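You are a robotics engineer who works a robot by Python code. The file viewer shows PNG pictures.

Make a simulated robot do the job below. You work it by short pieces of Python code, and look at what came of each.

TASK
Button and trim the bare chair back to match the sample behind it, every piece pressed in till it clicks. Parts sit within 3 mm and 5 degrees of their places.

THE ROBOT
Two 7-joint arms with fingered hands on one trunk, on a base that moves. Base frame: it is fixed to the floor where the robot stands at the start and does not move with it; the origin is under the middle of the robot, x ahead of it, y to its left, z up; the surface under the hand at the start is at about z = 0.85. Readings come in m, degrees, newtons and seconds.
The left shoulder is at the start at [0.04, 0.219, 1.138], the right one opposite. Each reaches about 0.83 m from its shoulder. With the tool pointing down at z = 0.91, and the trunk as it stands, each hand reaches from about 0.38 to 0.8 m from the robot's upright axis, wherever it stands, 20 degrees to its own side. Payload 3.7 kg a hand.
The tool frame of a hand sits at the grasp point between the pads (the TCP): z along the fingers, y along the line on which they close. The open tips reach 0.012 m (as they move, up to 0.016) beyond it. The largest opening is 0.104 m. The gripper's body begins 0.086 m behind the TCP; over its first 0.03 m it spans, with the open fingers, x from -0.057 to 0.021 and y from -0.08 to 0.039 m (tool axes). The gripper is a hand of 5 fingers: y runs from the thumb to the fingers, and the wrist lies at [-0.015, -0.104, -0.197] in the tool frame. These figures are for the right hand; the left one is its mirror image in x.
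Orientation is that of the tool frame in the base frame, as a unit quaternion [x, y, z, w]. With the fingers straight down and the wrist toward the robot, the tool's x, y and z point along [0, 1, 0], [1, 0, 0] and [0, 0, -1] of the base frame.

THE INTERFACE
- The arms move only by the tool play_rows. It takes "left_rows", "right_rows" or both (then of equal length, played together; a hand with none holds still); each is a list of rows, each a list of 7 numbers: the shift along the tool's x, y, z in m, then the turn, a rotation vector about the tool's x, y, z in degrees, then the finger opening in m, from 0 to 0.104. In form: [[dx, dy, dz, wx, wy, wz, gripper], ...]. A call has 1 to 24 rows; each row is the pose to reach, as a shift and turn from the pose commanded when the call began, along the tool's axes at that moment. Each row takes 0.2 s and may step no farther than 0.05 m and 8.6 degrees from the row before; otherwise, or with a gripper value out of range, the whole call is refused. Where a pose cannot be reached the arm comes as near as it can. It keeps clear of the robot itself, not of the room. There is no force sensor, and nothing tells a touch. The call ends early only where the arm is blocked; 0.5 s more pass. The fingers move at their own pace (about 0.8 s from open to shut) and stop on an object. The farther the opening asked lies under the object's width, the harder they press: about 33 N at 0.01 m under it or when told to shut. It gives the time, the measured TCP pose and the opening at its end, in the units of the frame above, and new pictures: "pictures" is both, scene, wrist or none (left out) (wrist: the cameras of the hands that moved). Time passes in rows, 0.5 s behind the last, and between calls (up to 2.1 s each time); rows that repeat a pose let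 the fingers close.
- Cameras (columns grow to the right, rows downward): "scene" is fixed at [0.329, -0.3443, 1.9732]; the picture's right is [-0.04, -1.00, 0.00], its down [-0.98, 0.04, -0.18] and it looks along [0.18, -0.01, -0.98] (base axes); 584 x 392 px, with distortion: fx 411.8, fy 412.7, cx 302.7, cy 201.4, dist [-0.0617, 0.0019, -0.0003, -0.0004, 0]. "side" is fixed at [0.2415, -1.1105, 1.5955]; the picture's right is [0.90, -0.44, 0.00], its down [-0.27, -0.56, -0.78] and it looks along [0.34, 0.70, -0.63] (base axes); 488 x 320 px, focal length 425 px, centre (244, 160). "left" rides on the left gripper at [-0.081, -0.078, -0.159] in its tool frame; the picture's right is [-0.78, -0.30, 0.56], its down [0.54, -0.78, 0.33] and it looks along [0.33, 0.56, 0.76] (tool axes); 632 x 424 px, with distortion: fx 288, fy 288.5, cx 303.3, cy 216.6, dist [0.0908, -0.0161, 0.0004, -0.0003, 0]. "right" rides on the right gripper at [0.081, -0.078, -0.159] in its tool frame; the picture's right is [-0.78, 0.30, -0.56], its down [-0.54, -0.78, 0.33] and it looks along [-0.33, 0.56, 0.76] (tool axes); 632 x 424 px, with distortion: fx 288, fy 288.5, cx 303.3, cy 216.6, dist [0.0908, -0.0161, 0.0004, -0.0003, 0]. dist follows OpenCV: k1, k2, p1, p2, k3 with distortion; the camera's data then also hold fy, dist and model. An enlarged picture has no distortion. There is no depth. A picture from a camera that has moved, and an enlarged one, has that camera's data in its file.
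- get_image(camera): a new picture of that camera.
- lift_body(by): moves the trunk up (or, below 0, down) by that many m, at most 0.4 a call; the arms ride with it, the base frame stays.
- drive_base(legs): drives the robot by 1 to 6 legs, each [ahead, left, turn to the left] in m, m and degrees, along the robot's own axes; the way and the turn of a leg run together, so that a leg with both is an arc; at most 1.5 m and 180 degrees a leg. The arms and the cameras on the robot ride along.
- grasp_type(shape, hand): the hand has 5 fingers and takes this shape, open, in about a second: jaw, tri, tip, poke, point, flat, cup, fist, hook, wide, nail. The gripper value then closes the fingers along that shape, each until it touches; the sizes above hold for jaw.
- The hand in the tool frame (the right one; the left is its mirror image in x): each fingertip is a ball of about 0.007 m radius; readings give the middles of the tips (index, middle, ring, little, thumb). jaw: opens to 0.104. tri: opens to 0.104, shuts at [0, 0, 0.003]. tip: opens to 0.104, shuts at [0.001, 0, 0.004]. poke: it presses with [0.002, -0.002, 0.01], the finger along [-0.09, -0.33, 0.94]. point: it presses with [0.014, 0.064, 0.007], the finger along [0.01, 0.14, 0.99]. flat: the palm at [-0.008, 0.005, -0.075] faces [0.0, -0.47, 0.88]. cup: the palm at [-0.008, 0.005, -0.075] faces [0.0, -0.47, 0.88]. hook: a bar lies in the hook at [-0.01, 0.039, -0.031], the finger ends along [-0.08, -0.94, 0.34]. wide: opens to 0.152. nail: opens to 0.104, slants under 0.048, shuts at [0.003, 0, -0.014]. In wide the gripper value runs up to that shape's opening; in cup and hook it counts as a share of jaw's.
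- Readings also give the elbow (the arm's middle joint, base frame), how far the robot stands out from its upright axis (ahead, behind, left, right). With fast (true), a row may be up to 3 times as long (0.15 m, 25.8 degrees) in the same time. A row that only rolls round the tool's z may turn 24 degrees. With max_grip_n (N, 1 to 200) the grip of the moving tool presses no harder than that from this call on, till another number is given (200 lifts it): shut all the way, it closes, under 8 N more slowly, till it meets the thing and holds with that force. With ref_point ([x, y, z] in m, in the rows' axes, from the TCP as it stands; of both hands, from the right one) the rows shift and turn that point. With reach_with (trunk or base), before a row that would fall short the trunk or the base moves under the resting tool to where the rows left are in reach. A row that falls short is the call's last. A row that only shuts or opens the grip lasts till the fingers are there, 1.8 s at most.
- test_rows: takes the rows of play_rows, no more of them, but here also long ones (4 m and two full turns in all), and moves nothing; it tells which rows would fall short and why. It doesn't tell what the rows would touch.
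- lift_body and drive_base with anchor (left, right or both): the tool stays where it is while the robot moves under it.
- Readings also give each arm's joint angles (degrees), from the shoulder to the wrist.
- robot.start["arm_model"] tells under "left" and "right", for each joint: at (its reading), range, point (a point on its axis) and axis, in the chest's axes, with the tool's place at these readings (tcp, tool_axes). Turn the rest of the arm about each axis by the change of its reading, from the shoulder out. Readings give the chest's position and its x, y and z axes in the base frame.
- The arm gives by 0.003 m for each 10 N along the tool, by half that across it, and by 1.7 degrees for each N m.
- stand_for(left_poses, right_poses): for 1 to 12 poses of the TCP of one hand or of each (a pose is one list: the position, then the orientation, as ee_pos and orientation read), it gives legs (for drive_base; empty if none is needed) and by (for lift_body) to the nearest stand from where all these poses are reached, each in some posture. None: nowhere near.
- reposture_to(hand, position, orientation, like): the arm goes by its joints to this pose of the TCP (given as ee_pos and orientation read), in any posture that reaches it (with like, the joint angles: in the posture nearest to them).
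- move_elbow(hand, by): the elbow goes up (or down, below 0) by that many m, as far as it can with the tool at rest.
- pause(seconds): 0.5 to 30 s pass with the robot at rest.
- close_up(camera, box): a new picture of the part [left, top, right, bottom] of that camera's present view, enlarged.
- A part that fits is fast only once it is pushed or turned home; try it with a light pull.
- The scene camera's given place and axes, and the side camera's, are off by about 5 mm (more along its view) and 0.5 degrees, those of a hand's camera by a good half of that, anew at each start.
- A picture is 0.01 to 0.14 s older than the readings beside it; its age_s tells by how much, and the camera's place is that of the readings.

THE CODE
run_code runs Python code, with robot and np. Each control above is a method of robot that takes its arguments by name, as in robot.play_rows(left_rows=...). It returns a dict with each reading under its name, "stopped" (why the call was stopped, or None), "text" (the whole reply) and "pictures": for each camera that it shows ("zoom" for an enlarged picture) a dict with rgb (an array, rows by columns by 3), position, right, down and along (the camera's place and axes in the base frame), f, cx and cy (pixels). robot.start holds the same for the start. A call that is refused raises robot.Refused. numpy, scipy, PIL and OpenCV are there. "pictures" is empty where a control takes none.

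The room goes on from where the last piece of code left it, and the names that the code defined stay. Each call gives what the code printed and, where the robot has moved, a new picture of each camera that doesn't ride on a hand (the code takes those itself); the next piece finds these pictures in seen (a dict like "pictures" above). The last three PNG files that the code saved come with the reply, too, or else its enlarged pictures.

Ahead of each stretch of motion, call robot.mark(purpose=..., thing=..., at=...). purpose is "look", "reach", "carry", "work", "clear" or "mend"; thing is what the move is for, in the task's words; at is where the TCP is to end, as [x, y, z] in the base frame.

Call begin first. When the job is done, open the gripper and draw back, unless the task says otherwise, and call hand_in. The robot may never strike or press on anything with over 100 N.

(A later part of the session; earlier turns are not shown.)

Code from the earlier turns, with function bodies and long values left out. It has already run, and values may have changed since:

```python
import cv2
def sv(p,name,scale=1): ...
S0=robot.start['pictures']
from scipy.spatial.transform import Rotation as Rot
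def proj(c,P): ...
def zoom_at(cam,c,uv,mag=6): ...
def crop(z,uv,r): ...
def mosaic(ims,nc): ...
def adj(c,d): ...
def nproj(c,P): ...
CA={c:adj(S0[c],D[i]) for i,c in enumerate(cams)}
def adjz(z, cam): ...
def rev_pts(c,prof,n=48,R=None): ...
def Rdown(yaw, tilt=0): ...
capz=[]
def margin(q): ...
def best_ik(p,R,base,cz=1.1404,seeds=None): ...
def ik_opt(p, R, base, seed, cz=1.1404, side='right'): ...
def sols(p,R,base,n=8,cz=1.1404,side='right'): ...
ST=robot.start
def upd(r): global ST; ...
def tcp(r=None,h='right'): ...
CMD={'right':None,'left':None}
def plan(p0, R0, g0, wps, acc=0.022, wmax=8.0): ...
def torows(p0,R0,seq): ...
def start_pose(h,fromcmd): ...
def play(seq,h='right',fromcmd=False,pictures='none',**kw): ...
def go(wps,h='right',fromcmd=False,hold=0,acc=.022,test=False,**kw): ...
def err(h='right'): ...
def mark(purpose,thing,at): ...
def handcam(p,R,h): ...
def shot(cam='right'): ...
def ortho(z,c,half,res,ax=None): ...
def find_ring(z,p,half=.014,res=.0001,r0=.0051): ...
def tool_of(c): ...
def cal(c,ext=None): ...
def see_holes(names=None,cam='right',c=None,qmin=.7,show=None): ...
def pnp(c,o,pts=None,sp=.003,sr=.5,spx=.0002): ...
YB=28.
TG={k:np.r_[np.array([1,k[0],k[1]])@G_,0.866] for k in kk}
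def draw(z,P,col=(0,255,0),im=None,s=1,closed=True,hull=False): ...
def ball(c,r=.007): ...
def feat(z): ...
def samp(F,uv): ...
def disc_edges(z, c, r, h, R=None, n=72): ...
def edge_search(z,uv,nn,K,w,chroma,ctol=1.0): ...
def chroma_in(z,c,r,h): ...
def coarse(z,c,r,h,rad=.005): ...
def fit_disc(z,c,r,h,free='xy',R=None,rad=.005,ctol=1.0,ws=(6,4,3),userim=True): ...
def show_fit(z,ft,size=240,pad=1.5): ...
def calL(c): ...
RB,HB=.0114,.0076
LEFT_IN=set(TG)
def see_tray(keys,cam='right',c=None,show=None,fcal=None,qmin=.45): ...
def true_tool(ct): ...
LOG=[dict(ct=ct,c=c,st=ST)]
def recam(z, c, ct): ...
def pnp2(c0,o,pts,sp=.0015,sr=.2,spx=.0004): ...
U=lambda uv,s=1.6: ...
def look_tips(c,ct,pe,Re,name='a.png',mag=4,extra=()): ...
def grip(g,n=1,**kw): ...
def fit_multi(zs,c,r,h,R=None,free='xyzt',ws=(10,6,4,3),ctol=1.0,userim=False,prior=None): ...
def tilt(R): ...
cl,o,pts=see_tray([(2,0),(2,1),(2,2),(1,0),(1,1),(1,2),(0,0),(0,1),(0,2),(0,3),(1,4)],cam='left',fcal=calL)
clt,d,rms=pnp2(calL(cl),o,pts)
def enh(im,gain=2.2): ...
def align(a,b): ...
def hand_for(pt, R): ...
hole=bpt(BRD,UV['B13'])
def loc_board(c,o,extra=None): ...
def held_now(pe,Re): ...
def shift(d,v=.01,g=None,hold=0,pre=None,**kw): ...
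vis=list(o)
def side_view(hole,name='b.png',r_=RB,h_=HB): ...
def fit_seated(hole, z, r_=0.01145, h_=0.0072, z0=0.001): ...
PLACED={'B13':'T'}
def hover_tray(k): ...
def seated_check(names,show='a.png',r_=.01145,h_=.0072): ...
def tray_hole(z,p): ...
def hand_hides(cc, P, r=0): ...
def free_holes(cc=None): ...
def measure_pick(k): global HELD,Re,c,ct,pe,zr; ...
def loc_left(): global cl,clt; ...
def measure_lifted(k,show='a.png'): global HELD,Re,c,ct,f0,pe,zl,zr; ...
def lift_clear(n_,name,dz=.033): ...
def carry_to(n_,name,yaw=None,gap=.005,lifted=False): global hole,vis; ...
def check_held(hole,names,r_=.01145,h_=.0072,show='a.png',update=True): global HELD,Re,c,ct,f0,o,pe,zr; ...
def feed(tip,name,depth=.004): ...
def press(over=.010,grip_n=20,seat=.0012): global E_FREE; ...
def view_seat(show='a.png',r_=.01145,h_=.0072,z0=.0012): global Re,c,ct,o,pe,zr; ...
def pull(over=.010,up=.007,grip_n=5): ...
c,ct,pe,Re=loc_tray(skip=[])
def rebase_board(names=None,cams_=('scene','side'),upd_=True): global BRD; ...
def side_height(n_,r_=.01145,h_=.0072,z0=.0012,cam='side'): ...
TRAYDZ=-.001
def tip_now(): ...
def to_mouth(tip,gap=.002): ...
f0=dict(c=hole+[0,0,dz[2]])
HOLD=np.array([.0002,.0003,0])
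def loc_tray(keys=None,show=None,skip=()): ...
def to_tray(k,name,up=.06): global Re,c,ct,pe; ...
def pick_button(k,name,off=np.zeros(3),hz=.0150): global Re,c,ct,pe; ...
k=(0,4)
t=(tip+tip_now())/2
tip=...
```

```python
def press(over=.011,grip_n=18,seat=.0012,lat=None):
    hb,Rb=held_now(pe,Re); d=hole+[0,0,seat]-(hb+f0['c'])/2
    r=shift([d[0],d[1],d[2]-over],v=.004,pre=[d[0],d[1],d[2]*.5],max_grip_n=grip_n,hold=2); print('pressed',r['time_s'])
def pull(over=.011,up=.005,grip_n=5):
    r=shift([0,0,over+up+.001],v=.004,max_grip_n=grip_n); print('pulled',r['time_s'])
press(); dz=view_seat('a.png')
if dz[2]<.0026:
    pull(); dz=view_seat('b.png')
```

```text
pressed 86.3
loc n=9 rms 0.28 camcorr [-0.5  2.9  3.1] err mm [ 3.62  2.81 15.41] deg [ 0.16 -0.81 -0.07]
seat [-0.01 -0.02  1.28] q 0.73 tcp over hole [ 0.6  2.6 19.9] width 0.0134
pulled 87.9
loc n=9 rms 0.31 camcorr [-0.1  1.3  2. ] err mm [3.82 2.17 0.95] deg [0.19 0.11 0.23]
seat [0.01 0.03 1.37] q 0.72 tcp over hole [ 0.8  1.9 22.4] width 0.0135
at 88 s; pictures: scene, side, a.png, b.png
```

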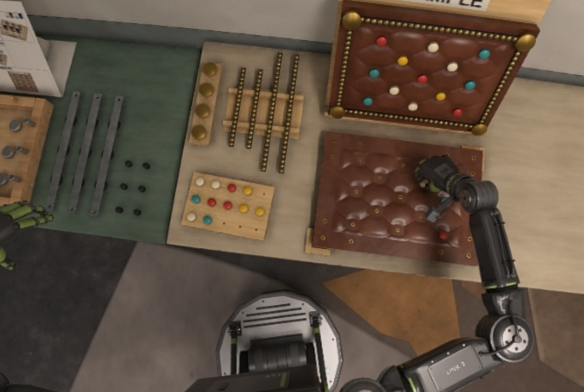

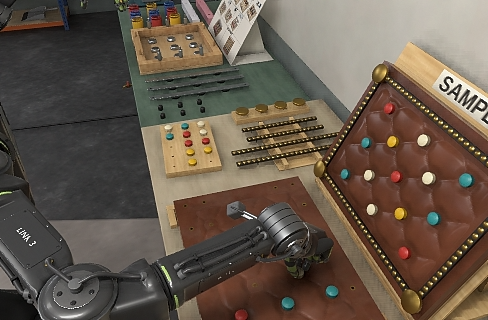

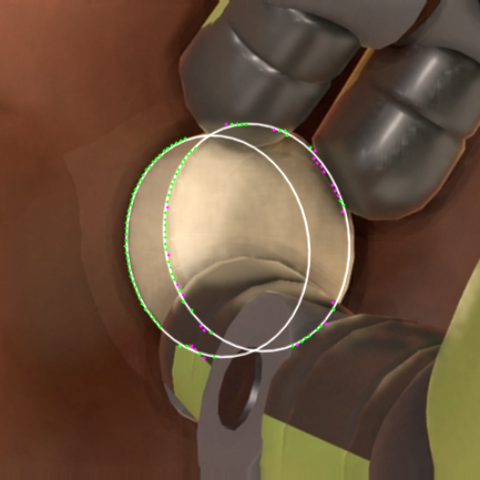

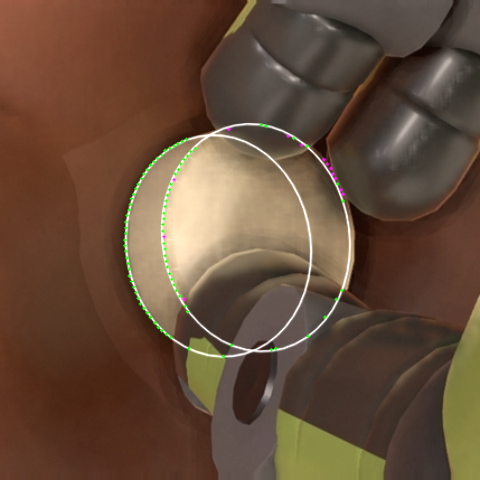

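```python
PLACED['B22']='W'; ERRT=np.array([-.0005,.0003,.0005])
k=(1,4); f=to_tray(k,'yellow button')
def pick_button(k,name,off=np.zeros(3),hz=.0143):
    global c,ct,pe,Re
    tgt=TG[k]+off+[0,0,hz]-Re@HOLD; p,R=CMD['right']; e=tgt-pe; print('to go',(e*1000).round(2))
    if np.linalg.norm(e[:2])>.005: raise RuntimeError('off')
    e[:2]*=.8
    r=play([(p+e*[.8,.8,.5],R,.033),(p+e,R,.030)],fromcmd=True)
    r=play([(p+e,R,0.)]*2,fromcmd=True,max_grip_n=11)
    print('closed',r['time_s'],r['right_fingertips'][0][1],r['right_fingertips'][1][1],r['right_fingertips'][4][1]); measure_pick(k)
pick_button(k,'yellow button')
```

```text
at tray 92.5 0.0368 [81.9, 33.6, -90.0, 110.8, 50.0, -67.9, 61.1]
tray n=9+0 rms 0.56 camcorr [-0.4  2.4  0.3] err mm [-0.54  2.25  0.66] deg [-0.07 -0.22 -0.33] read [ 2.1 -0.1 -1.6]
target seen at [-0.14  0.1   0.  ] 0.74
to go [ 0.04 -1.95 -5.36]
closed 94.7 0.0139 0.0136 -0.0157
tray n=9+0 rms 0.60 camcorr [-0.5  2.3 -0.9] err mm [-1.3   1.82  0.52] deg [-0.11 -0.24 -0.33] read [ 2.2 -0.5 -1.5]
in hand [-0.25  0.85 14.16] moved [-0.01 -0.21  0.  ] 0.92
at 95 s; pictures: scene, side, a.png, c.png
```

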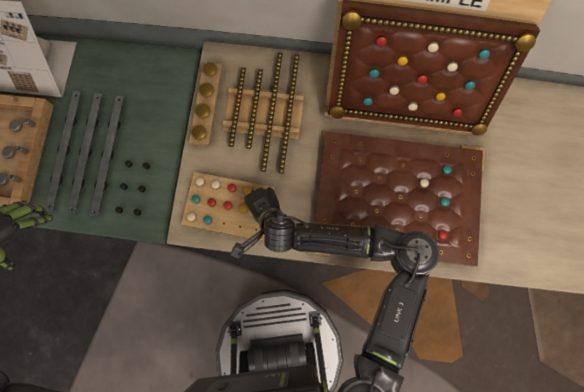

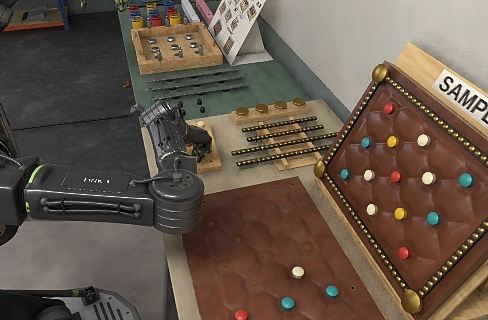

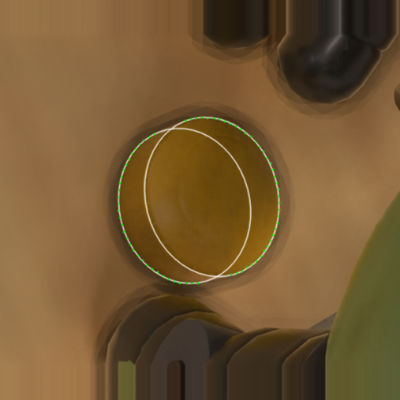

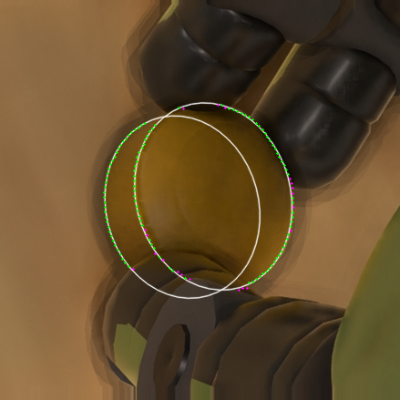

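```python
ERRB=np.array([.0005,.0015,.001])
carry_to('B42','yellow button',gap=.005)
tip=check_held(hole,vis,update=False); print('by earlier hold',((tip_now()-hole)*1000).round(2))
```

```text
over B42 99.0 0.0153 [80.4, 94.7, -83.8, 100.8, 103.0, -51.3, -21.9]
['FL', 'B11', 'B21', 'B31', 'B32', 'B41', 'B42', 'B51', 'B52']
loc n=8 rms 0.13 camcorr [-0.8 -0.3  2.5] err mm [2.01 0.71 2.08] deg [-0.05 -0.14  0.01]
moved in hand [0.31 0.01 0.  ] tilt [0.54 0.61] rms 0.68 q 0.78 tip-hole [ 1.73 -0.93  6.08] base-hole [ 1.86 -0.79 19.08]
by earlier hold [ 1.52 -0.79  6.08]
at 99 s; pictures: scene, side, a.png
```

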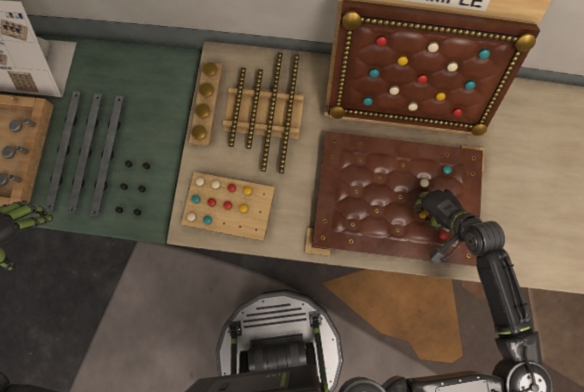

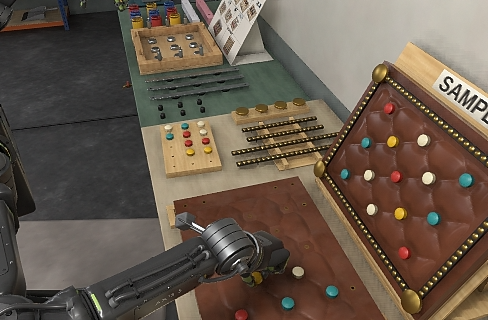

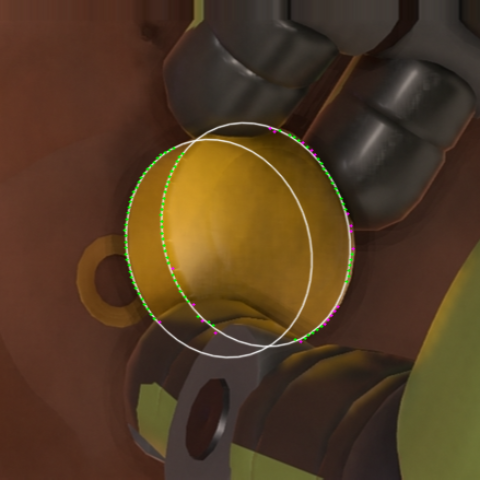

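```python
def best_tip(tip): return .65*tip+.35*tip_now()
def seat_part(name,tip,ydrift=.0007):
    t=best_tip(tip)
    if np.linalg.norm((t-hole)[:2]+[0,ydrift])>.0012 or t[2]-hole[2]>.007:
        to_mouth(t+[0,ydrift,0],gap=.002); tip=check_held(hole,vis,update=False); t=best_tip(tip); ydrift=.0002
    if np.linalg.norm((t-hole)[:2])>.0019: print('too far off'); return False
    z_before=pe[2]-CMD['right'][0][2]; c_before=Re.T@(f0['c']-pe)
    feed(t+[0,ydrift,0],name,depth=.005); tip=check_held(hole,vis,update=False,show='c.png')
    lag=pe[2]-CMD['right'][0][2]-z_before; mv=np.linalg.norm(Re.T@(f0['c']-pe)-c_before)
    print('lag %.1f mm, shift in hand %.1f'%(lag*1000,mv*1000))
    if lag>.002 or mv>.0014 or f0['q']<.45 or tip[2]-hole[2]>-.003 or np.linalg.norm((tip-hole)[:2])>.0013: print('not in?'); return False
    press(); dz=view_seat('a.png')
    if dz[2]>.0027: print('stands high'); return False
    pull(); dz=view_seat('b.png')
    ok=dz[2]<.0019 and dz[2]>.0008 and np.linalg.norm(dz[:2])<.0002; print('OK' if ok else 'CHECK'); return ok
ok=seat_part('yellow button',tip)
```

```text
mouth 99.6
loc n=8 rms 0.28 camcorr [0.7 2.1 3.2] err mm [2.41 0.47 2.55] deg [-0.05 -0.15  0.01]
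moved in hand [0.29 0.02 0.  ] tilt [0.65 0.56] rms 0.63 q 0.74 tip-hole [ 0.43 -0.96  2.47] base-hole [ 0.58 -0.84 15.47]
fed 100.8
loc n=8 rms 0.23 camcorr [0.9 0.5 3.3] err mm [3.25 1.   2.65] deg [-0.04 -0.14  0.01]
moved in hand [-0.02  0.17  0.  ] tilt [ 1.46 -0.6 ] rms 0.7 q 0.72 tip-hole [ 0.41  0.69 -4.9 ] base-hole [0.74 0.56 8.1 ]
lag 0.1 mm, shift in hand 0.3
pressed 102.3
loc n=8 rms 0.17 camcorr [0.6 1.7 2.3] err mm [ 3.06  1.95 14.22] deg [-0.19 -0.62 -0.21]
seat [0.16 0.5  2.56] q 0.61 tcp over hole [-1.1  0.7 15.9] width 0.0139
pulled 103.6
loc n=8 rms 0.17 camcorr [-0.6  1.2  1.6] err mm [ 2.89  1.2  -1.48] deg [-0.07  0.06  0.04]
seat [-0.03 -0.08  1.42] q 0.72 tcp over hole [-1.3 -0.1 17.2] width 0.0131
OK
at 104 s; pictures: scene, side, c.png, a.png, b.png
```

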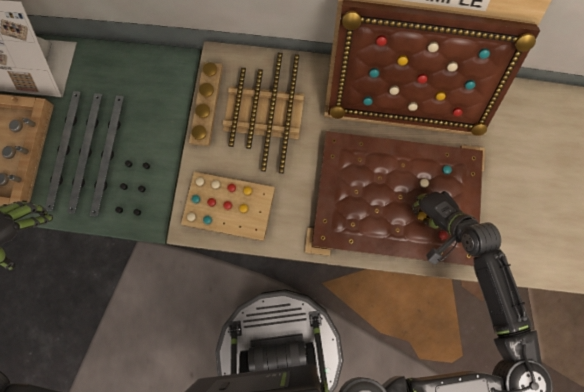

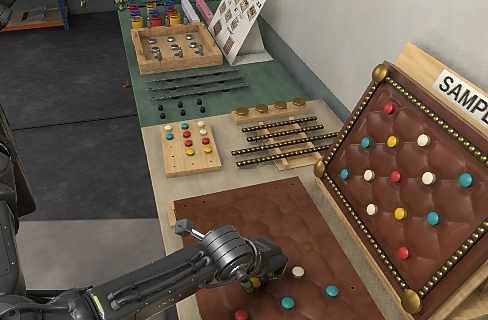

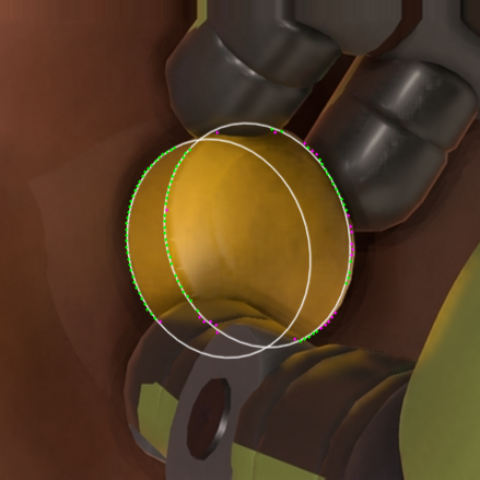

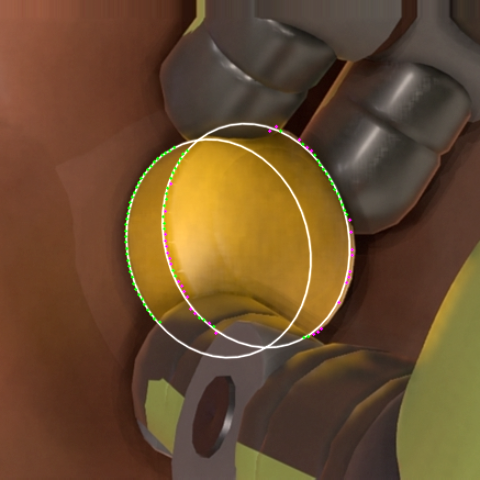

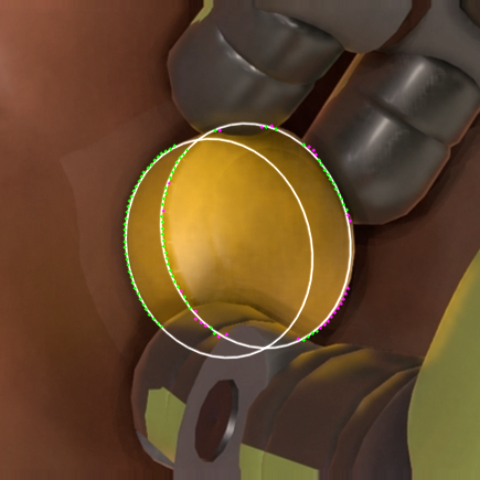

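```python
PLACED['B42']='Y'; ERRT=np.array([-.0006,.0012,.0005])
def to_tray(k,name,up=.06):
    global c,ct,pe,Re
    tgt=TG[k]+[0,0,.0195]-Rdown(YB)@HOLD; p,R=CMD['right']
    mark('clear',name_prev,p+[0,0,up]); tgt0=tgt; tgt=tgt-ERRT
    mark('reach',name,tgt0+[0,0,-.0045])
    r=go([dict(p=p+[0,0,.003],g=.03,v=.003,b=.001),dict(p=p+[0,0,.012],g=.034,v=.012,b=.003),dict(p=p+[-.002,.006,up],g=.037,b=.035),dict(p=tgt+[0,-.004,.07],R=Rdown(YB),b=.045),dict(p=tgt+[0,0,.008],v=.018,b=.003),dict(p=tgt,g=.036,v=.004)],fromcmd=True,hold=2); print('at tray',r['time_s'],r['right_gripper_width'],r['right_joint angles'])
    c,ct,pe,Re=loc_tray(skip=[k])
    zr=recam(zoom_at('right',c,proj(ct,TG[k]+[0,0,.004])[0]),c,ct); f=fit_disc(zr,TG[k],RB,HB,userim=False); print('target seen at',((f['c']-TG[k])*1000).round(2),round(f['q'],2))
    sv(c,'a.png'); return f
name_prev='yellow button'
k=(0,1); f=to_tray(k,'white button')
```

```text
at tray 108.5 0.0348 [83.2, 8.8, -89.9, 75.8, 55.2, -62.1, 51.9]
tray n=6+0 rms 0.64 camcorr [0.1 1.7 0.3] err mm [-0.22  1.88 -0.37] deg [-0.08 -0.08 -0.32] read [ 1.2  0.4 -0.3]
target seen at [ 0.17 -0.05  0.  ] 0.6
at 109 s; pictures: scene, side, a.png
```

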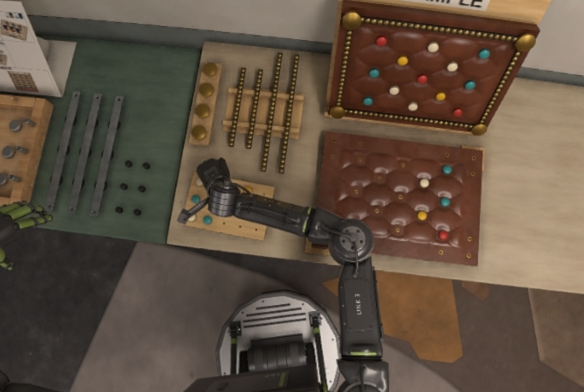

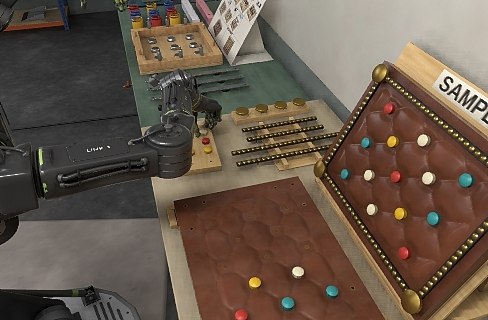

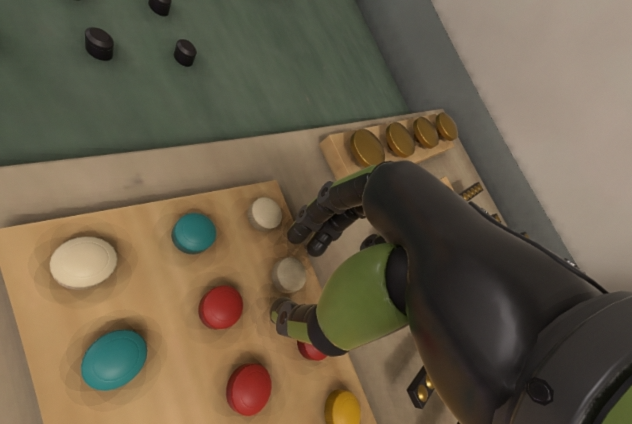

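```python
ZC=[]; ims=[]
for i in range(4):
    zr_=recam(zoom_at('right',c,proj(ct,capz[i])[0]),c,ct); zs_=adjz(zoom_at('side',S0['side'],proj(CA['side'],capz[i])[0]),'side'); zl_=recam(zoom_at('left',cl,proj(clt,capz[i])[0]),cl,clt); zc_=adjz(zoom_at('scene',S0['scene'],proj(CA['scene'],capz[i])[0]),'scene')
    ZC.append((zr_,zs_,zl_,zc_))
    if i in (0,3):
        for z in ZC[-1]:
            r_=int(.03*z['f']/((capz[i]-z['position'])@z['along'])); im=z['rgb'].astype(np.uint8).copy()
            for h_ in (-.005,0): im=draw(z,rev_pts(capz[i],[(.022,h_)]),im=im)
            ims.append(cv2.resize(crop({'rgb':im},proj(z,capz[i])[0],r_),(300,300),interpolation=cv2.INTER_CUBIC))
sv(mosaic(ims,4),'b.png')
pick_button(k,'white button',hz=.0146)
```

```text
to go [-0.38 -0.68 -4.03]
closed 110.9 0.014 0.0142 -0.0167
tray n=6+0 rms 0.69 camcorr [-0.1  0.7 -0. ] err mm [-0.22  1.65  0.58] deg [-0.05 -0.03 -0.36] read [1.5 0.7 0.2]
in hand [ 0.36  0.9  15.55] moved [0.54 0.31 0.  ] 0.82
at 111 s; pictures: scene, side, b.png, c.png
```

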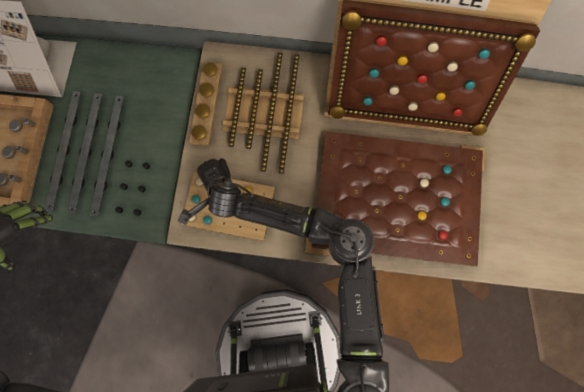

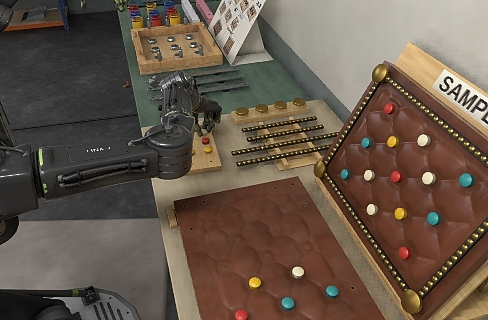

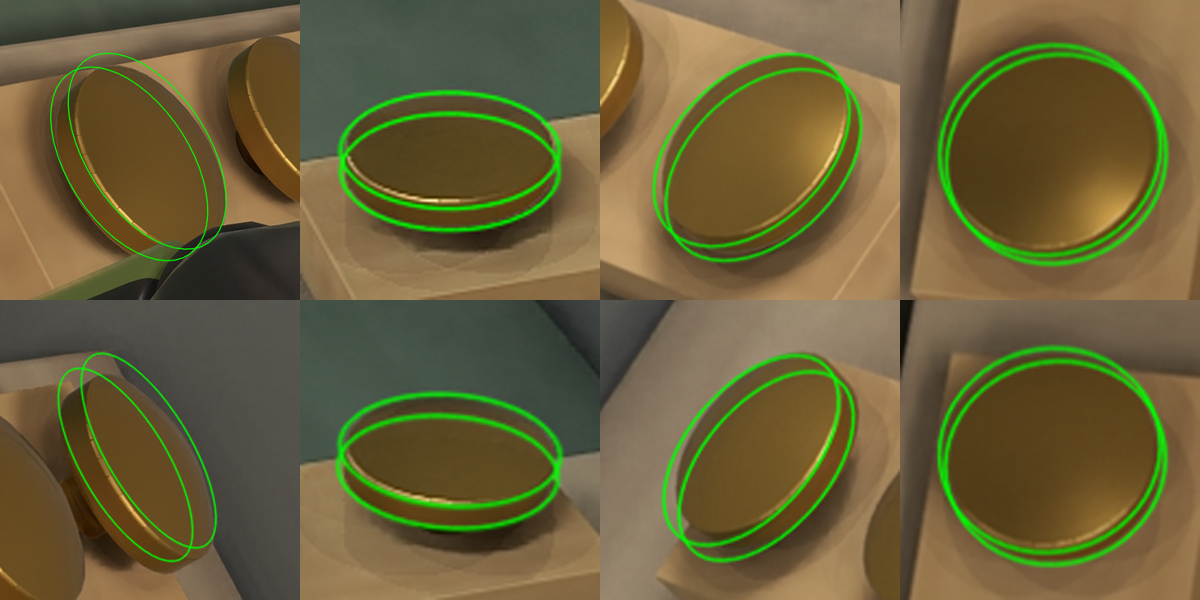

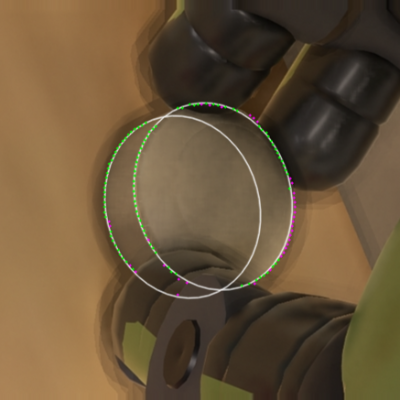

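```python
ERRB=np.array([.0018,.0012,.0015])
carry_to('B12','white button',gap=.005)
tip=check_held(hole,vis,update=False); print('by earlier hold',((tip_now()-hole)*1000).round(2))
if f0['q']>.5 and np.linalg.norm(tip-tip_now())<.0012: ok=seat_part('white button',tip,ydrift=.0004)
```

```text
over B12 115.3 0.0137 [78.7, 67.4, -77.0, 73.0, 98.0, -56.0, -21.9]
['CFL', 'FL', 'FR', 'LF', 'B11', 'B12', 'B21', 'B31', 'B32']
loc n=8 rms 0.32 camcorr [-0.7  1.   1.7] err mm [1.85 3.4  1.65] deg [-0.05 -0.1   0.02]
moved in hand [-0.31 -0.16  0.  ] tilt [-0.72  1.29] rms 0.65 q 0.78 tip-hole [-0.07  1.73  5.15] base-hole [-0.23  2.03 18.15]
by earlier hold [0.09 2.19 5.15]
mouth 116.1
loc n=8 rms 0.30 camcorr [-0.1  3.7  1.8] err mm [1.89 4.93 1.96] deg [-0.05 -0.15  0.02]
moved in hand [-0.23 -0.32  0.  ] tilt [-0.14  1.44] rms 0.62 q 0.74 tip-hole [-0.05  0.78  2.32] base-hole [-0.09  1.11 15.32]
fed 117.1
loc n=8 rms 0.31 camcorr [ 0.3 -0.3  3.3] err mm [2.33 3.55 2.61] deg [-0.02 -0.09  0.04]
moved in hand [-0.58  0.39  0.01] tilt [ 1.86 -2.55] rms 0.51 q 0.72 tip-hole [-0.46 -0.19 -4.33] base-hole [-0.03 -0.77  8.65]
lag 0.6 mm, shift in hand 0.8
pressed 118.5
loc n=8 rms 0.29 camcorr [1.  1.4 1.5] err mm [ 2.09  3.63 13.72] deg [ 0.01 -0.7  -0.  ]
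seat [-0.01 -0.04  1.37] q 0.51 tcp over hole [-0.6 -0.9 16.9] width 0.0138
pulled 120.1
loc n=8 rms 0.32 camcorr [-1.1  1.6  1.9] err mm [2.07 3.7  1.71] deg [-0.05 -0.18 -0.02]
seat [0.02 0.05 1.41] q 0.68 tcp over hole [-0.6 -0.8 21.8] width 0.0117
OK
at 120 s; pictures: scene, side, c.png, a.png, b.png
```

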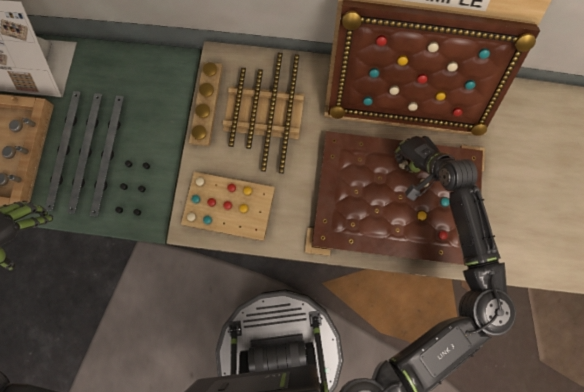

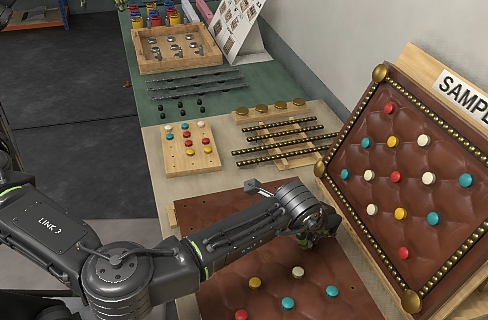

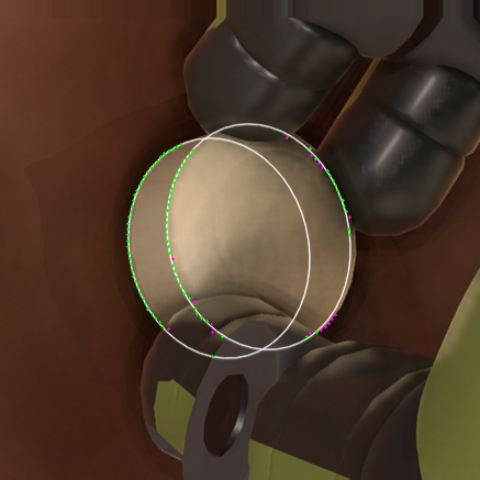

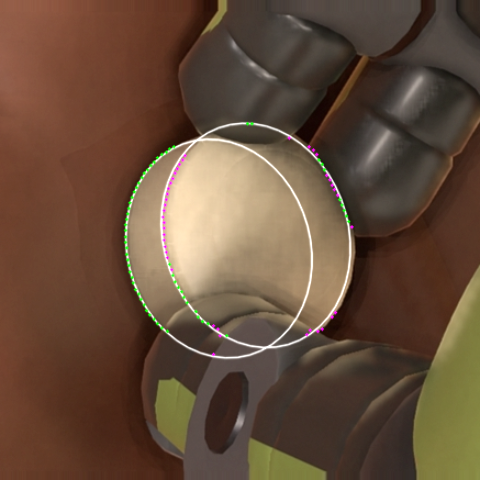

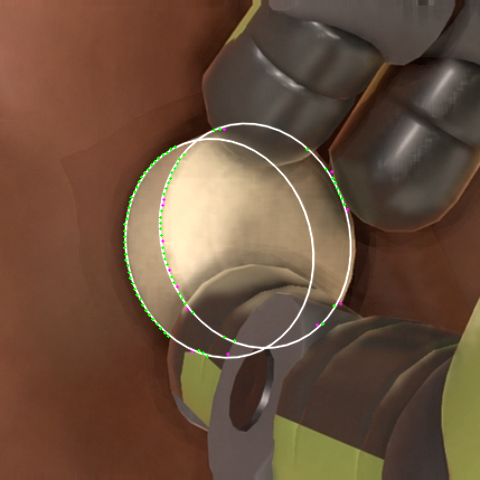

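```python
PLACED['B12']='W'; name_prev='white button'; ERRT=np.array([-.0004,.0018,.0003])
k=(1,2); f=to_tray(k,'red button')
if np.linalg.norm(f['c']-TG[k])<.0006 and f['q']>.4: pick_button(k,'red button',hz=.0142)
```

```text
at tray 124.9 0.0373 [82.6, 17.5, -90.2, 96.1, 50.3, -68.7, 62.4]
tray n=5+3 rms 0.82 camcorr [-0.2  2.   1.5] err mm [-2.25  3.12  0.67] deg [-0.1  -0.07 -0.38] read [-0.1 -1.3 -2. ]
target seen at [-0.06 -0.08  0.  ] 0.74
to go [ 1.84 -1.32 -5.67]
closed 126.9 0.0153 0.0128 -0.0151
tray n=5+3 rms 0.70 camcorr [0.2 2.8 0.9] err mm [-1.84  2.05  1.32] deg [-0.1  -0.07 -0.38] read [ 0.6 -0.5 -1. ]
in hand [ 0.77  0.75 14.85] moved [ 0.2  -0.13  0.  ] 0.94
at 127 s; pictures: scene, side, a.png, c.png
```

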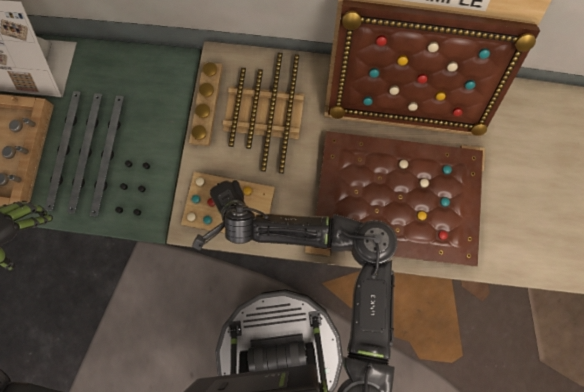

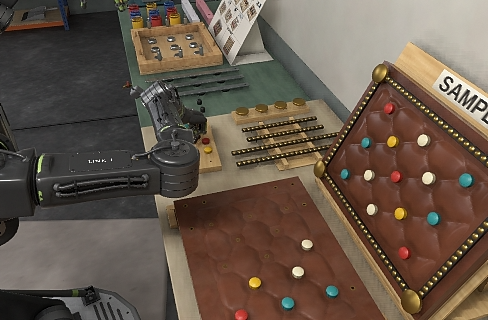

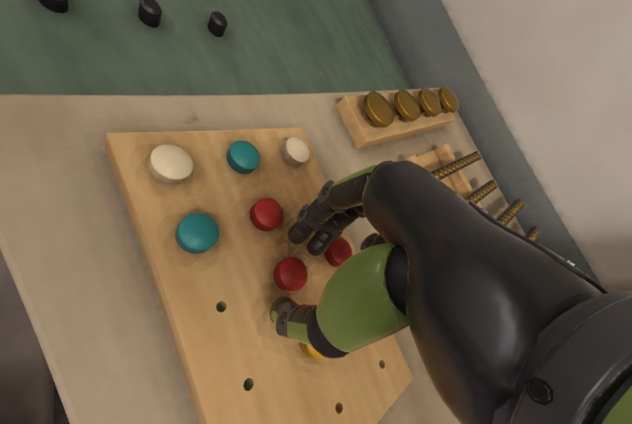

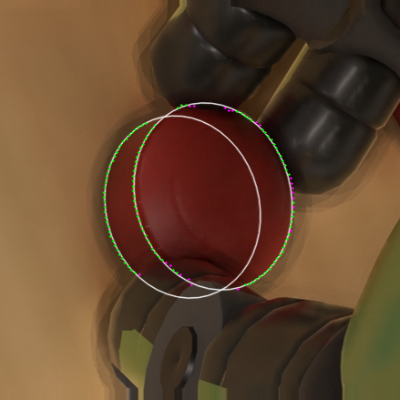

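```python
ERRB=np.array([.0015,.003,.0018])
carry_to('B32','red button',gap=.0045)
tip=check_held(hole,vis,update=False); print('by earlier hold',((tip_now()-hole)*1000).round(2))
if f0['q']>.5 and np.linalg.norm(tip-tip_now())<.0012: ok=seat_part('red button',tip,ydrift=.0004)
```

```text
over B32 131.1 0.0153 [77.8, 82.9, -79.8, 96.8, 95.5, -52.1, -11.9]
['CFL', 'FL', 'LF', 'B11', 'B21', 'B31', 'B32', 'B41', 'B51', 'B52']
loc n=9 rms 0.31 camcorr [-0.6  0.3  1.8] err mm [2.65 1.04 0.57] deg [0.07 0.27 0.05]
moved in hand [0.74 0.11 0.  ] tilt [1.02 1.43] rms 0.79 q 0.83 tip-hole [ 1.6  -2.15  3.28] base-hole [ 1.83 -1.83 16.27]
by earlier hold [ 1.01 -1.9   3.27]
mouth 131.6
loc n=9 rms 0.18 camcorr [-0.4  1.2  2.5] err mm [2.85 1.67 1.39] deg [0.06 0.2  0.08]
moved in hand [0.74 0.09 0.  ] tilt [0.98 1.67] rms 0.74 q 0.82 tip-hole [0.43 0.06 2.82] base-hole [ 0.65  0.44 15.81]
fed 132.6
loc n=9 rms 0.36 camcorr [0.5 1.8 3. ] err mm [2.42 2.53 0.98] deg [0.11 0.29 0.08]
moved in hand [0.77 0.07 0.  ] tilt [0.63 0.74] rms 0.88 q 0.76 tip-hole [-0.15  0.76 -5.4 ] base-hole [-0.01  0.93  7.59]
lag -0.4 mm, shift in hand 0.0
pressed 134.1
loc n=9 rms 0.23 camcorr [-0.8  0.9  2.5] err mm [ 2.26  2.38 12.14] deg [ 0.1  -0.07 -0.05]
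seat [0.   0.01 1.39] q 0.72 tcp over hole [-0.8 -1.2 16.2] width 0.0135
pulled 135.6
loc n=9 rms 0.29 camcorr [-0.5  0.6  2. ] err mm [2.83 2.97 1.03] deg [0.07 0.16 0.06]
seat [0.02 0.06 1.53] q 0.66 tcp over hole [-0.2 -0.7 22.1] width 0.0142
OK
at 136 s; pictures: scene, side, c.png, a.png, b.png
```

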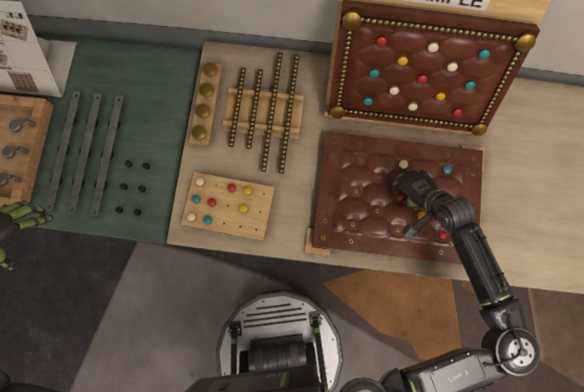

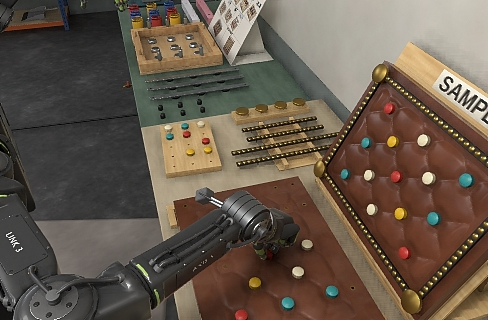

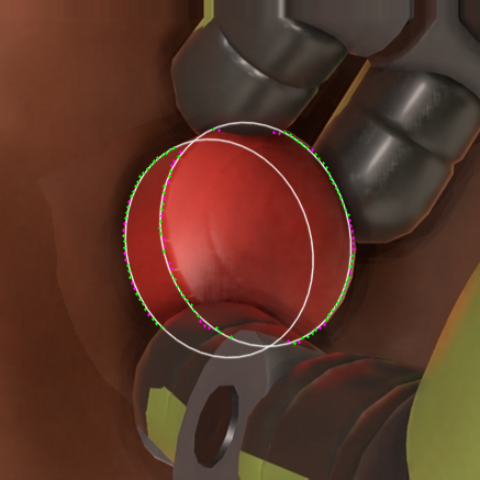

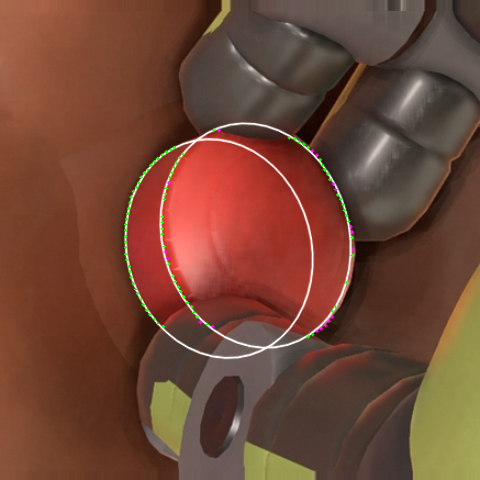

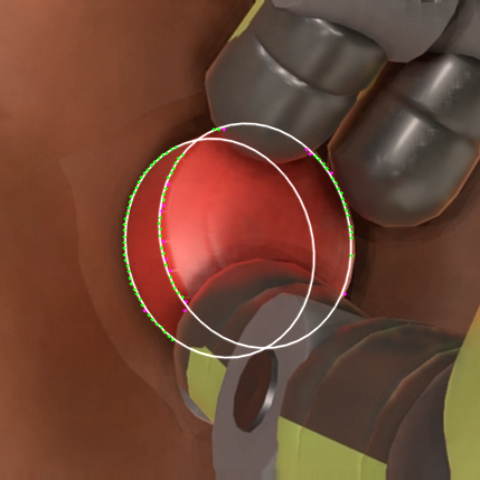

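```python
PLACED['B32']='R'; name_prev='red button'; ERRT=np.array([-.001,.0025,.0003])
_pnp2=pnp2
def loc_tray(keys=None,show=None,skip=()):
    c=shot(); cc=adj(cal(c),np.array([0,.0017,.0003,0,0,0])); H,W=c['rgb'].shape[:2]
    def okp(k,m):
        uv=proj(cc,TG[k]+[0,0,.004])[0]; return 18<uv[0]<W-18 and 18<uv[1]<H-18 and not hand_hides(cc,TG[k]+[0,0,.004],m)
    ks=[k for k in LEFT_IN if k not in skip and okp(k,8)][:9]
    _,o,pts=see_tray(ks,c=c,show=show,qmin=.4); nb=len(o)
    if len(o)<8:
        for k in [k for k in TG if k not in LEFT_IN and k not in skip and okp(k,4)][:10-len(o)]:
            p=TG[k]+[0,0,TRAYDZ]; z=cal(zoom_at('right',c,proj(cc,p)[0])); pp,q,rr=tray_hole(z,p)
            if q>.55 and .0026<rr<.0033: o[k]=nproj(z,pp)[0]; pts[k]=p
    if len(o)<6:
        for i,P in CAPT.items():
            uv=proj(cc,P)[0]
            if not(15<uv[0]<W-15 and 15<uv[1]<H-15) or hand_hides(cc,P,12): continue
            z=recam(zoom_at('right',c,uv),c,cc); ft=fit_disc(z,P,RC,HC,userim=False)
            if ft and ft['q']>.4: o['cap',i]=nproj(z,ft['c']+[0,0,HC/2])[0]; pts['cap',i]=P+[0,0,HC/2]
    ct,d,rms=pnp2(cc,o,pts,sp=.001,sr=.15,spx=.0005) if o else (cc,np.zeros(6),0); pe,Re=true_tool(ct); LOG.append(dict(ct=ct,c=c,st=ST,cmd=CMD['right']))
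    print('tray n=%d+%d rms %.2f'%(nb,len(o)-nb,rms),'camcorr',(d[:3]*1000).round(1),'err mm',((pe-CMD['right'][0])*1000).round(2),'deg',Rot.from_matrix(Re@CMD['right'][1].T).as_rotvec(degrees=True).round(2),'read',((tcp()[0]-pe)*1000).round(1))
    return c,ct,pe,Re
# caps: shape from the stored views
ims=[]
for rc,hc in [(.021,.005),(.0205,.005),(.021,.006)]:
    out=[]
    for i in range(4):
        fs=fit_multi(list(ZC[i]),capz[i]+[0,0,-.0052],rc,hc,free='xyz',userim=False,ws=(8,5,3)); out.append((fs[0]['c'].round(4).tolist(),[float(round(f['q'],2)) for f in fs],[float(round(f['rms'],2)) for f in fs]))
        if (rc,hc)==(.021,.005) and i in (0,2): ims+=[show_fit(z,f,280,1.3) for z,f in zip(ZC[i],fs)]
    print(rc,hc); [print('  ',o_) for o_ in out]
sv(mosaic(ims,4),'b.png')
```

```text
0.021 0.005
   ([0.7398, -0.0703, 0.8764], [0.22, 0.98, 0.88, 0.66], [0.81, 0.49, 0.6, 0.87])
   ([0.8038, -0.0802, 0.8765], [0.18, 0.98, 0.92, 0.45], [0.87, 0.59, 0.71, 0.89])
   ([0.8686, -0.0892, 0.8763], [0.18, 1.0, 0.28, 0.97], [0.88, 0.51, 0.82, 0.68])
   ([0.9329, -0.0987, 0.8762], [0.23, 0.97, 0.26, 0.98], [0.66, 0.53, 0.76, 0.48])
0.0205 0.005
   ([0.7397, -0.0706, 0.8765], [0.28, 1.0, 0.83, 0.69], [0.83, 0.69, 0.73, 1.04])
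   ([0.8038, -0.0804, 0.8767], [0.17, 1.0, 0.72, 0.42], [0.84, 0.76, 0.64, 0.88])
   ([0.8686, -0.0893, 0.8765], [0.18, 0.96, 0.31, 0.95], [0.93, 0.69, 0.89, 0.68])
   ([0.9327, -0.0989, 0.8765], [0.21, 0.99, 0.29, 0.98], [0.63, 0.73, 0.89, 0.71])
0.021 0.006
   ([0.7399, -0.0701, 0.8755], [0.21, 0.94, 0.66, 0.65], [0.87, 0.83, 0.78, 0.63])
   ([0.8039, -0.0799, 0.876], [0.12, 0.96, 0.64, 0.62], [0.8, 0.77, 0.6, 0.66])
   ([0.8681, -0.0897, 0.876], [0.12, 0.97, 0.67, 0.61], [0.92, 0.83, 0.79, 0.73])
   ([0.9328, -0.0987, 0.8754], [0.3, 0.88, 0.38, 0.82], [0.81, 0.79, 0.77, 0.72])
at 136 s; pictures: b.png
```

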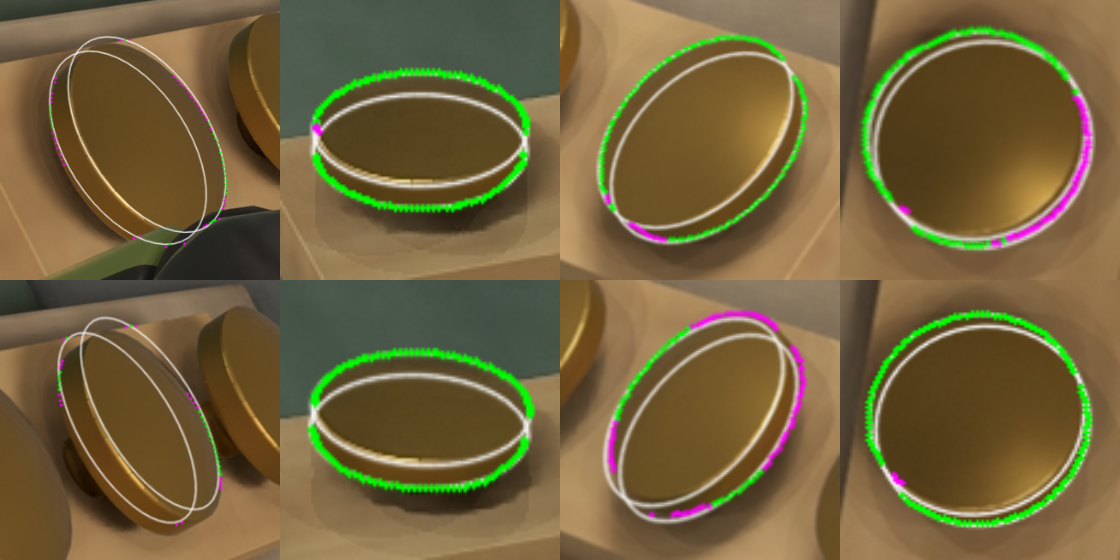

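```python
RC,HC=.021,.005
CAP={0:np.array([.7398,-.0703,.8763]),1:np.array([.8040,-.0799,.8763]),2:np.array([.8685,-.0893,.8763]),3:np.array([.9329,-.0987,.8763])}
CAPT={}
for i in (0,1):
    ft=fit_disc(ZC[i][0],CAP[i]+[0,0,-.0008],RC,HC,userim=False,rad=.008); print(i,(ft['c']-CAP[i])*1000,ft['q'])
    if ft['q']>.4: CAPT[i]=ft['c']
k=(2,0); f=to_tray(k,'white button')
```

```text
0 [ 0.3860831  -1.19657157 -0.8       ] 0.5816326530612245
1 [ 0.39406498 -1.4317151  -0.8       ] 0.48484848484848486
at tray 140.9 0.0352 [83.1, 0.3, -91.1, 84.1, 49.8, -71.3, 67.1]
tray n=0+1 rms 0.05 camcorr [-0.1  0.5 -0.5] err mm [-2.44  3.6   1.72] deg [0.16 0.27 0.15] read [-0.3 -1.2 -0.8]
target seen at [-0.58 -0.35  0.  ] 0.43
at 141 s; pictures: scene, side, a.png
```

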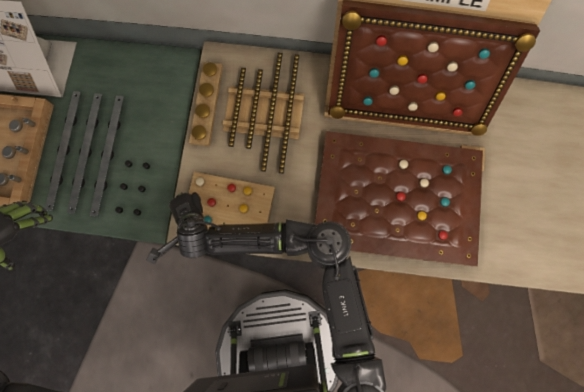

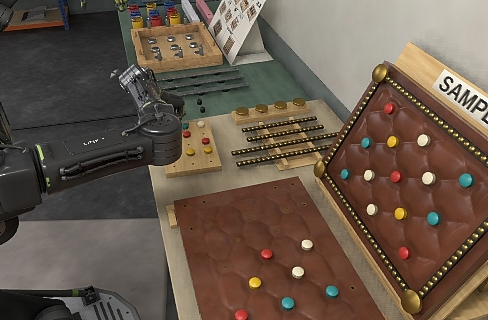

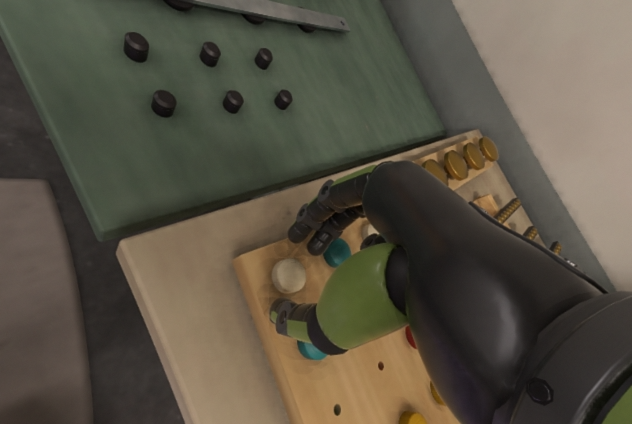

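```python
def loc_tray(keys=None,show=None,skip=(),qmin=.4):
    c=shot(); cc=adj(cal(c),np.array([0,.0017,.0003,0,0,0])); H,W=c['rgb'].shape[:2]
    def okp(k,m,e=12):
        uv=proj(cc,TG[k]+[0,0,.004])[0]; return e<uv[0]<W-e and e<uv[1]<H-e and not hand_hides(cc,TG[k]+[0,0,.004],m)
    ks=[k for k in LEFT_IN if k not in skip and okp(k,8)][:9]; part=[]
    if len(ks)<4: part=[k for k in LEFT_IN if k not in skip and k not in ks and okp(k,-22,8)]
    o={};pts={};ims=[]
    for k in ks+part:
        z=recam(zoom_at('right',c,proj(cc,TG[k]+[0,0,.004])[0]),c,cc); ft=fit_disc(z,TG[k],RB,HB,userim=False,rad=.003)
        if ft is None: continue
        ims.append(show_fit(z,ft,160))
        if ft['q']>(qmin if k in ks else .33) and np.linalg.norm(ft['c']-TG[k])<.003: o[k]=nproj(z,ft['c']+[0,0,.004])[0]; pts[k]=TG[k]+[0,0,.004]
    nb=len(o)
    if len(o)<8:
        for k in [k for k in TG if k not in LEFT_IN and k not in skip and okp(k,2,7)][:10-len(o)]:
            p=TG[k]+[0,0,TRAYDZ]; z=recam(zoom_at('right',c,proj(cc,p)[0]),c,cc); pp,q,rr=tray_hole(z,p)
            if pp is None: continue
            im=ortho(z,pp,.006,.000075)[:160,:160].copy(); cv2.circle(im,(80,80),int(rr/.000075),(0,255,0) if q>.5 else (255,0,0),1); ims.append(im)
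            if q>.5 and .0026<rr<.0033: o[k]=nproj(z,pp)[0]; pts[k]=p
    if show and ims: sv(mosaic(ims,6),show)
    ct,d,rms=pnp2(cc,o,pts,sp=.001,sr=.15,spx=.0006) if o else (cc,np.zeros(6),0); pe,Re=true_tool(ct); LOG.append(dict(ct=ct,c=c,st=ST,cmd=CMD['right']))
    print('tray n=%d+%d rms %.2f'%(nb,len(o)-nb,rms),list(o),'camcorr',(d[:3]*1000).round(1),'err mm',((pe-CMD['right'][0])*1000).round(2),'deg',Rot.from_matrix(Re@CMD['right'][1].T).as_rotvec(degrees=True).round(2),'read',((tcp()[0]-pe)*1000).round(1))
    return c,ct,pe,Re
c,ct,pe,Re=loc_tray(show='b.png'); print((pe-TG[k])*1000)
```

```text
tray n=0+2 rms 0.87 [(1, 2), (2, 2)] camcorr [ 0.3  0.7 -1. ] err mm [-1.88  3.57  1.35] deg [ 0.17  0.19 -0.01] read [-0.9 -1.2 -0.5]
[-1.05434213  0.75301471 20.55171861]
at 141 s; pictures: b.png
```

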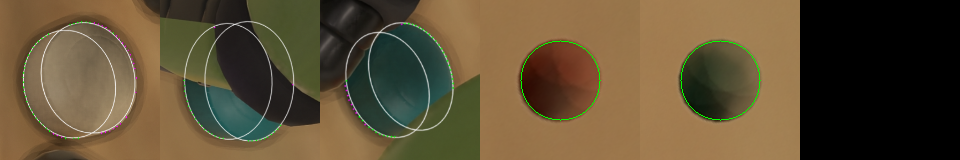

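```python
import inspect
def loc_tray(keys=None,show=None,skip=(),qmin=.33,qpart=.17):
    c=shot(); cc=adj(cal(c),np.array([0,.0017,.0003,0,0,0])); H,W=c['rgb'].shape[:2]
    def okp(k,m,e=12):
        uv=proj(cc,TG[k]+[0,0,.004])[0]; return e<uv[0]<W-e and e<uv[1]<H-e and not hand_hides(cc,TG[k]+[0,0,.004],m)
    ks=[k for k in LEFT_IN if k not in skip and okp(k,8)][:9]; part=[]
    if len(ks)<4: part=[k for k in LEFT_IN if k not in skip and k not in ks and okp(k,-12,8)]
    o={};pts={};ims=[]
    for k in ks+part:
        z=recam(zoom_at('right',c,proj(cc,TG[k]+[0,0,.004])[0]),c,cc); ft=fit_disc(z,TG[k],RB,HB,userim=False,rad=.003)
        if ft is None: continue
        ims.append(show_fit(z,ft,160))
        if ft['q']>(qmin if k in ks else qpart) and np.linalg.norm(ft['c']-TG[k])<.003: o[k]=nproj(z,ft['c']+[0,0,.004])[0]; pts[k]=TG[k]+[0,0,.004]
    nb=len(o)
    if len(o)<8:
        for k in [k for k in TG if k not in LEFT_IN and k not in skip and okp(k,2,7)][:10-len(o)]:
            p=TG[k]+[0,0,TRAYDZ]; z=recam(zoom_at('right',c,proj(cc,p)[0]),c,cc); pp,q,rr=tray_hole(z,p)
            if pp is None: continue
            im=ortho(z,pp,.006,.000075)[:160,:160].copy(); cv2.circle(im,(80,80),int(rr/.000075),(0,255,0) if q>.5 else (255,0,0),1); ims.append(im)
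            if q>.5 and .0026<rr<.0033: o[k]=nproj(z,pp)[0]; pts[k]=p
    if show and ims: sv(mosaic(ims,6),show)
    ct,d,rms=pnp2(cc,o,pts,sp=.001,sr=.15,spx=.0007) if o else (cc,np.zeros(6),0); pe,Re=true_tool(ct); LOG.append(dict(ct=ct,c=c,st=ST,cmd=CMD['right']))
    print('tray n=%d+%d rms %.2f'%(nb,len(o)-nb,rms),'camcorr',(d[:3]*1000).round(1),'err mm',((pe-CMD['right'][0])*1000).round(2),'deg',Rot.from_matrix(Re@CMD['right'][1].T).as_rotvec(degrees=True).round(2),'read',((tcp()[0]-pe)*1000).round(1))
    return c,ct,pe,Re
c,ct,pe,Re=loc_tray(); print((pe-TG[k])*1000)
pick_button(k,'white button',hz=.0142)
zz2=recam(zoom_at('left',cl,proj(clt,pe)[0]),cl,clt); sv(zz2,'b.png',1.2)
```

```text
tray n=2+2 rms 0.86 camcorr [ 0.7  1.3 -0.5] err mm [-1.71  3.87  1.82] deg [ 0.22  0.21 -0.22] read [-1.  -1.5 -0.9]
[-0.87647186  1.05575842 21.01946305]
to go [ 0.7  -1.37 -6.82]
closed 142.6 0.0166 0.0175 -0.0136
tray n=1+2 rms 0.74 camcorr [-1.5 -0.3  1. ] err mm [-3.49  3.61  1.54] deg [-0.02  0.22  0.03] read [ 2.  -0.2 -1.2]
in hand [-0.78  3.8  13.9 ] moved [1.57 0.78 0.  ] 0.62
at 143 s; pictures: scene, side, c.png, b.png
```

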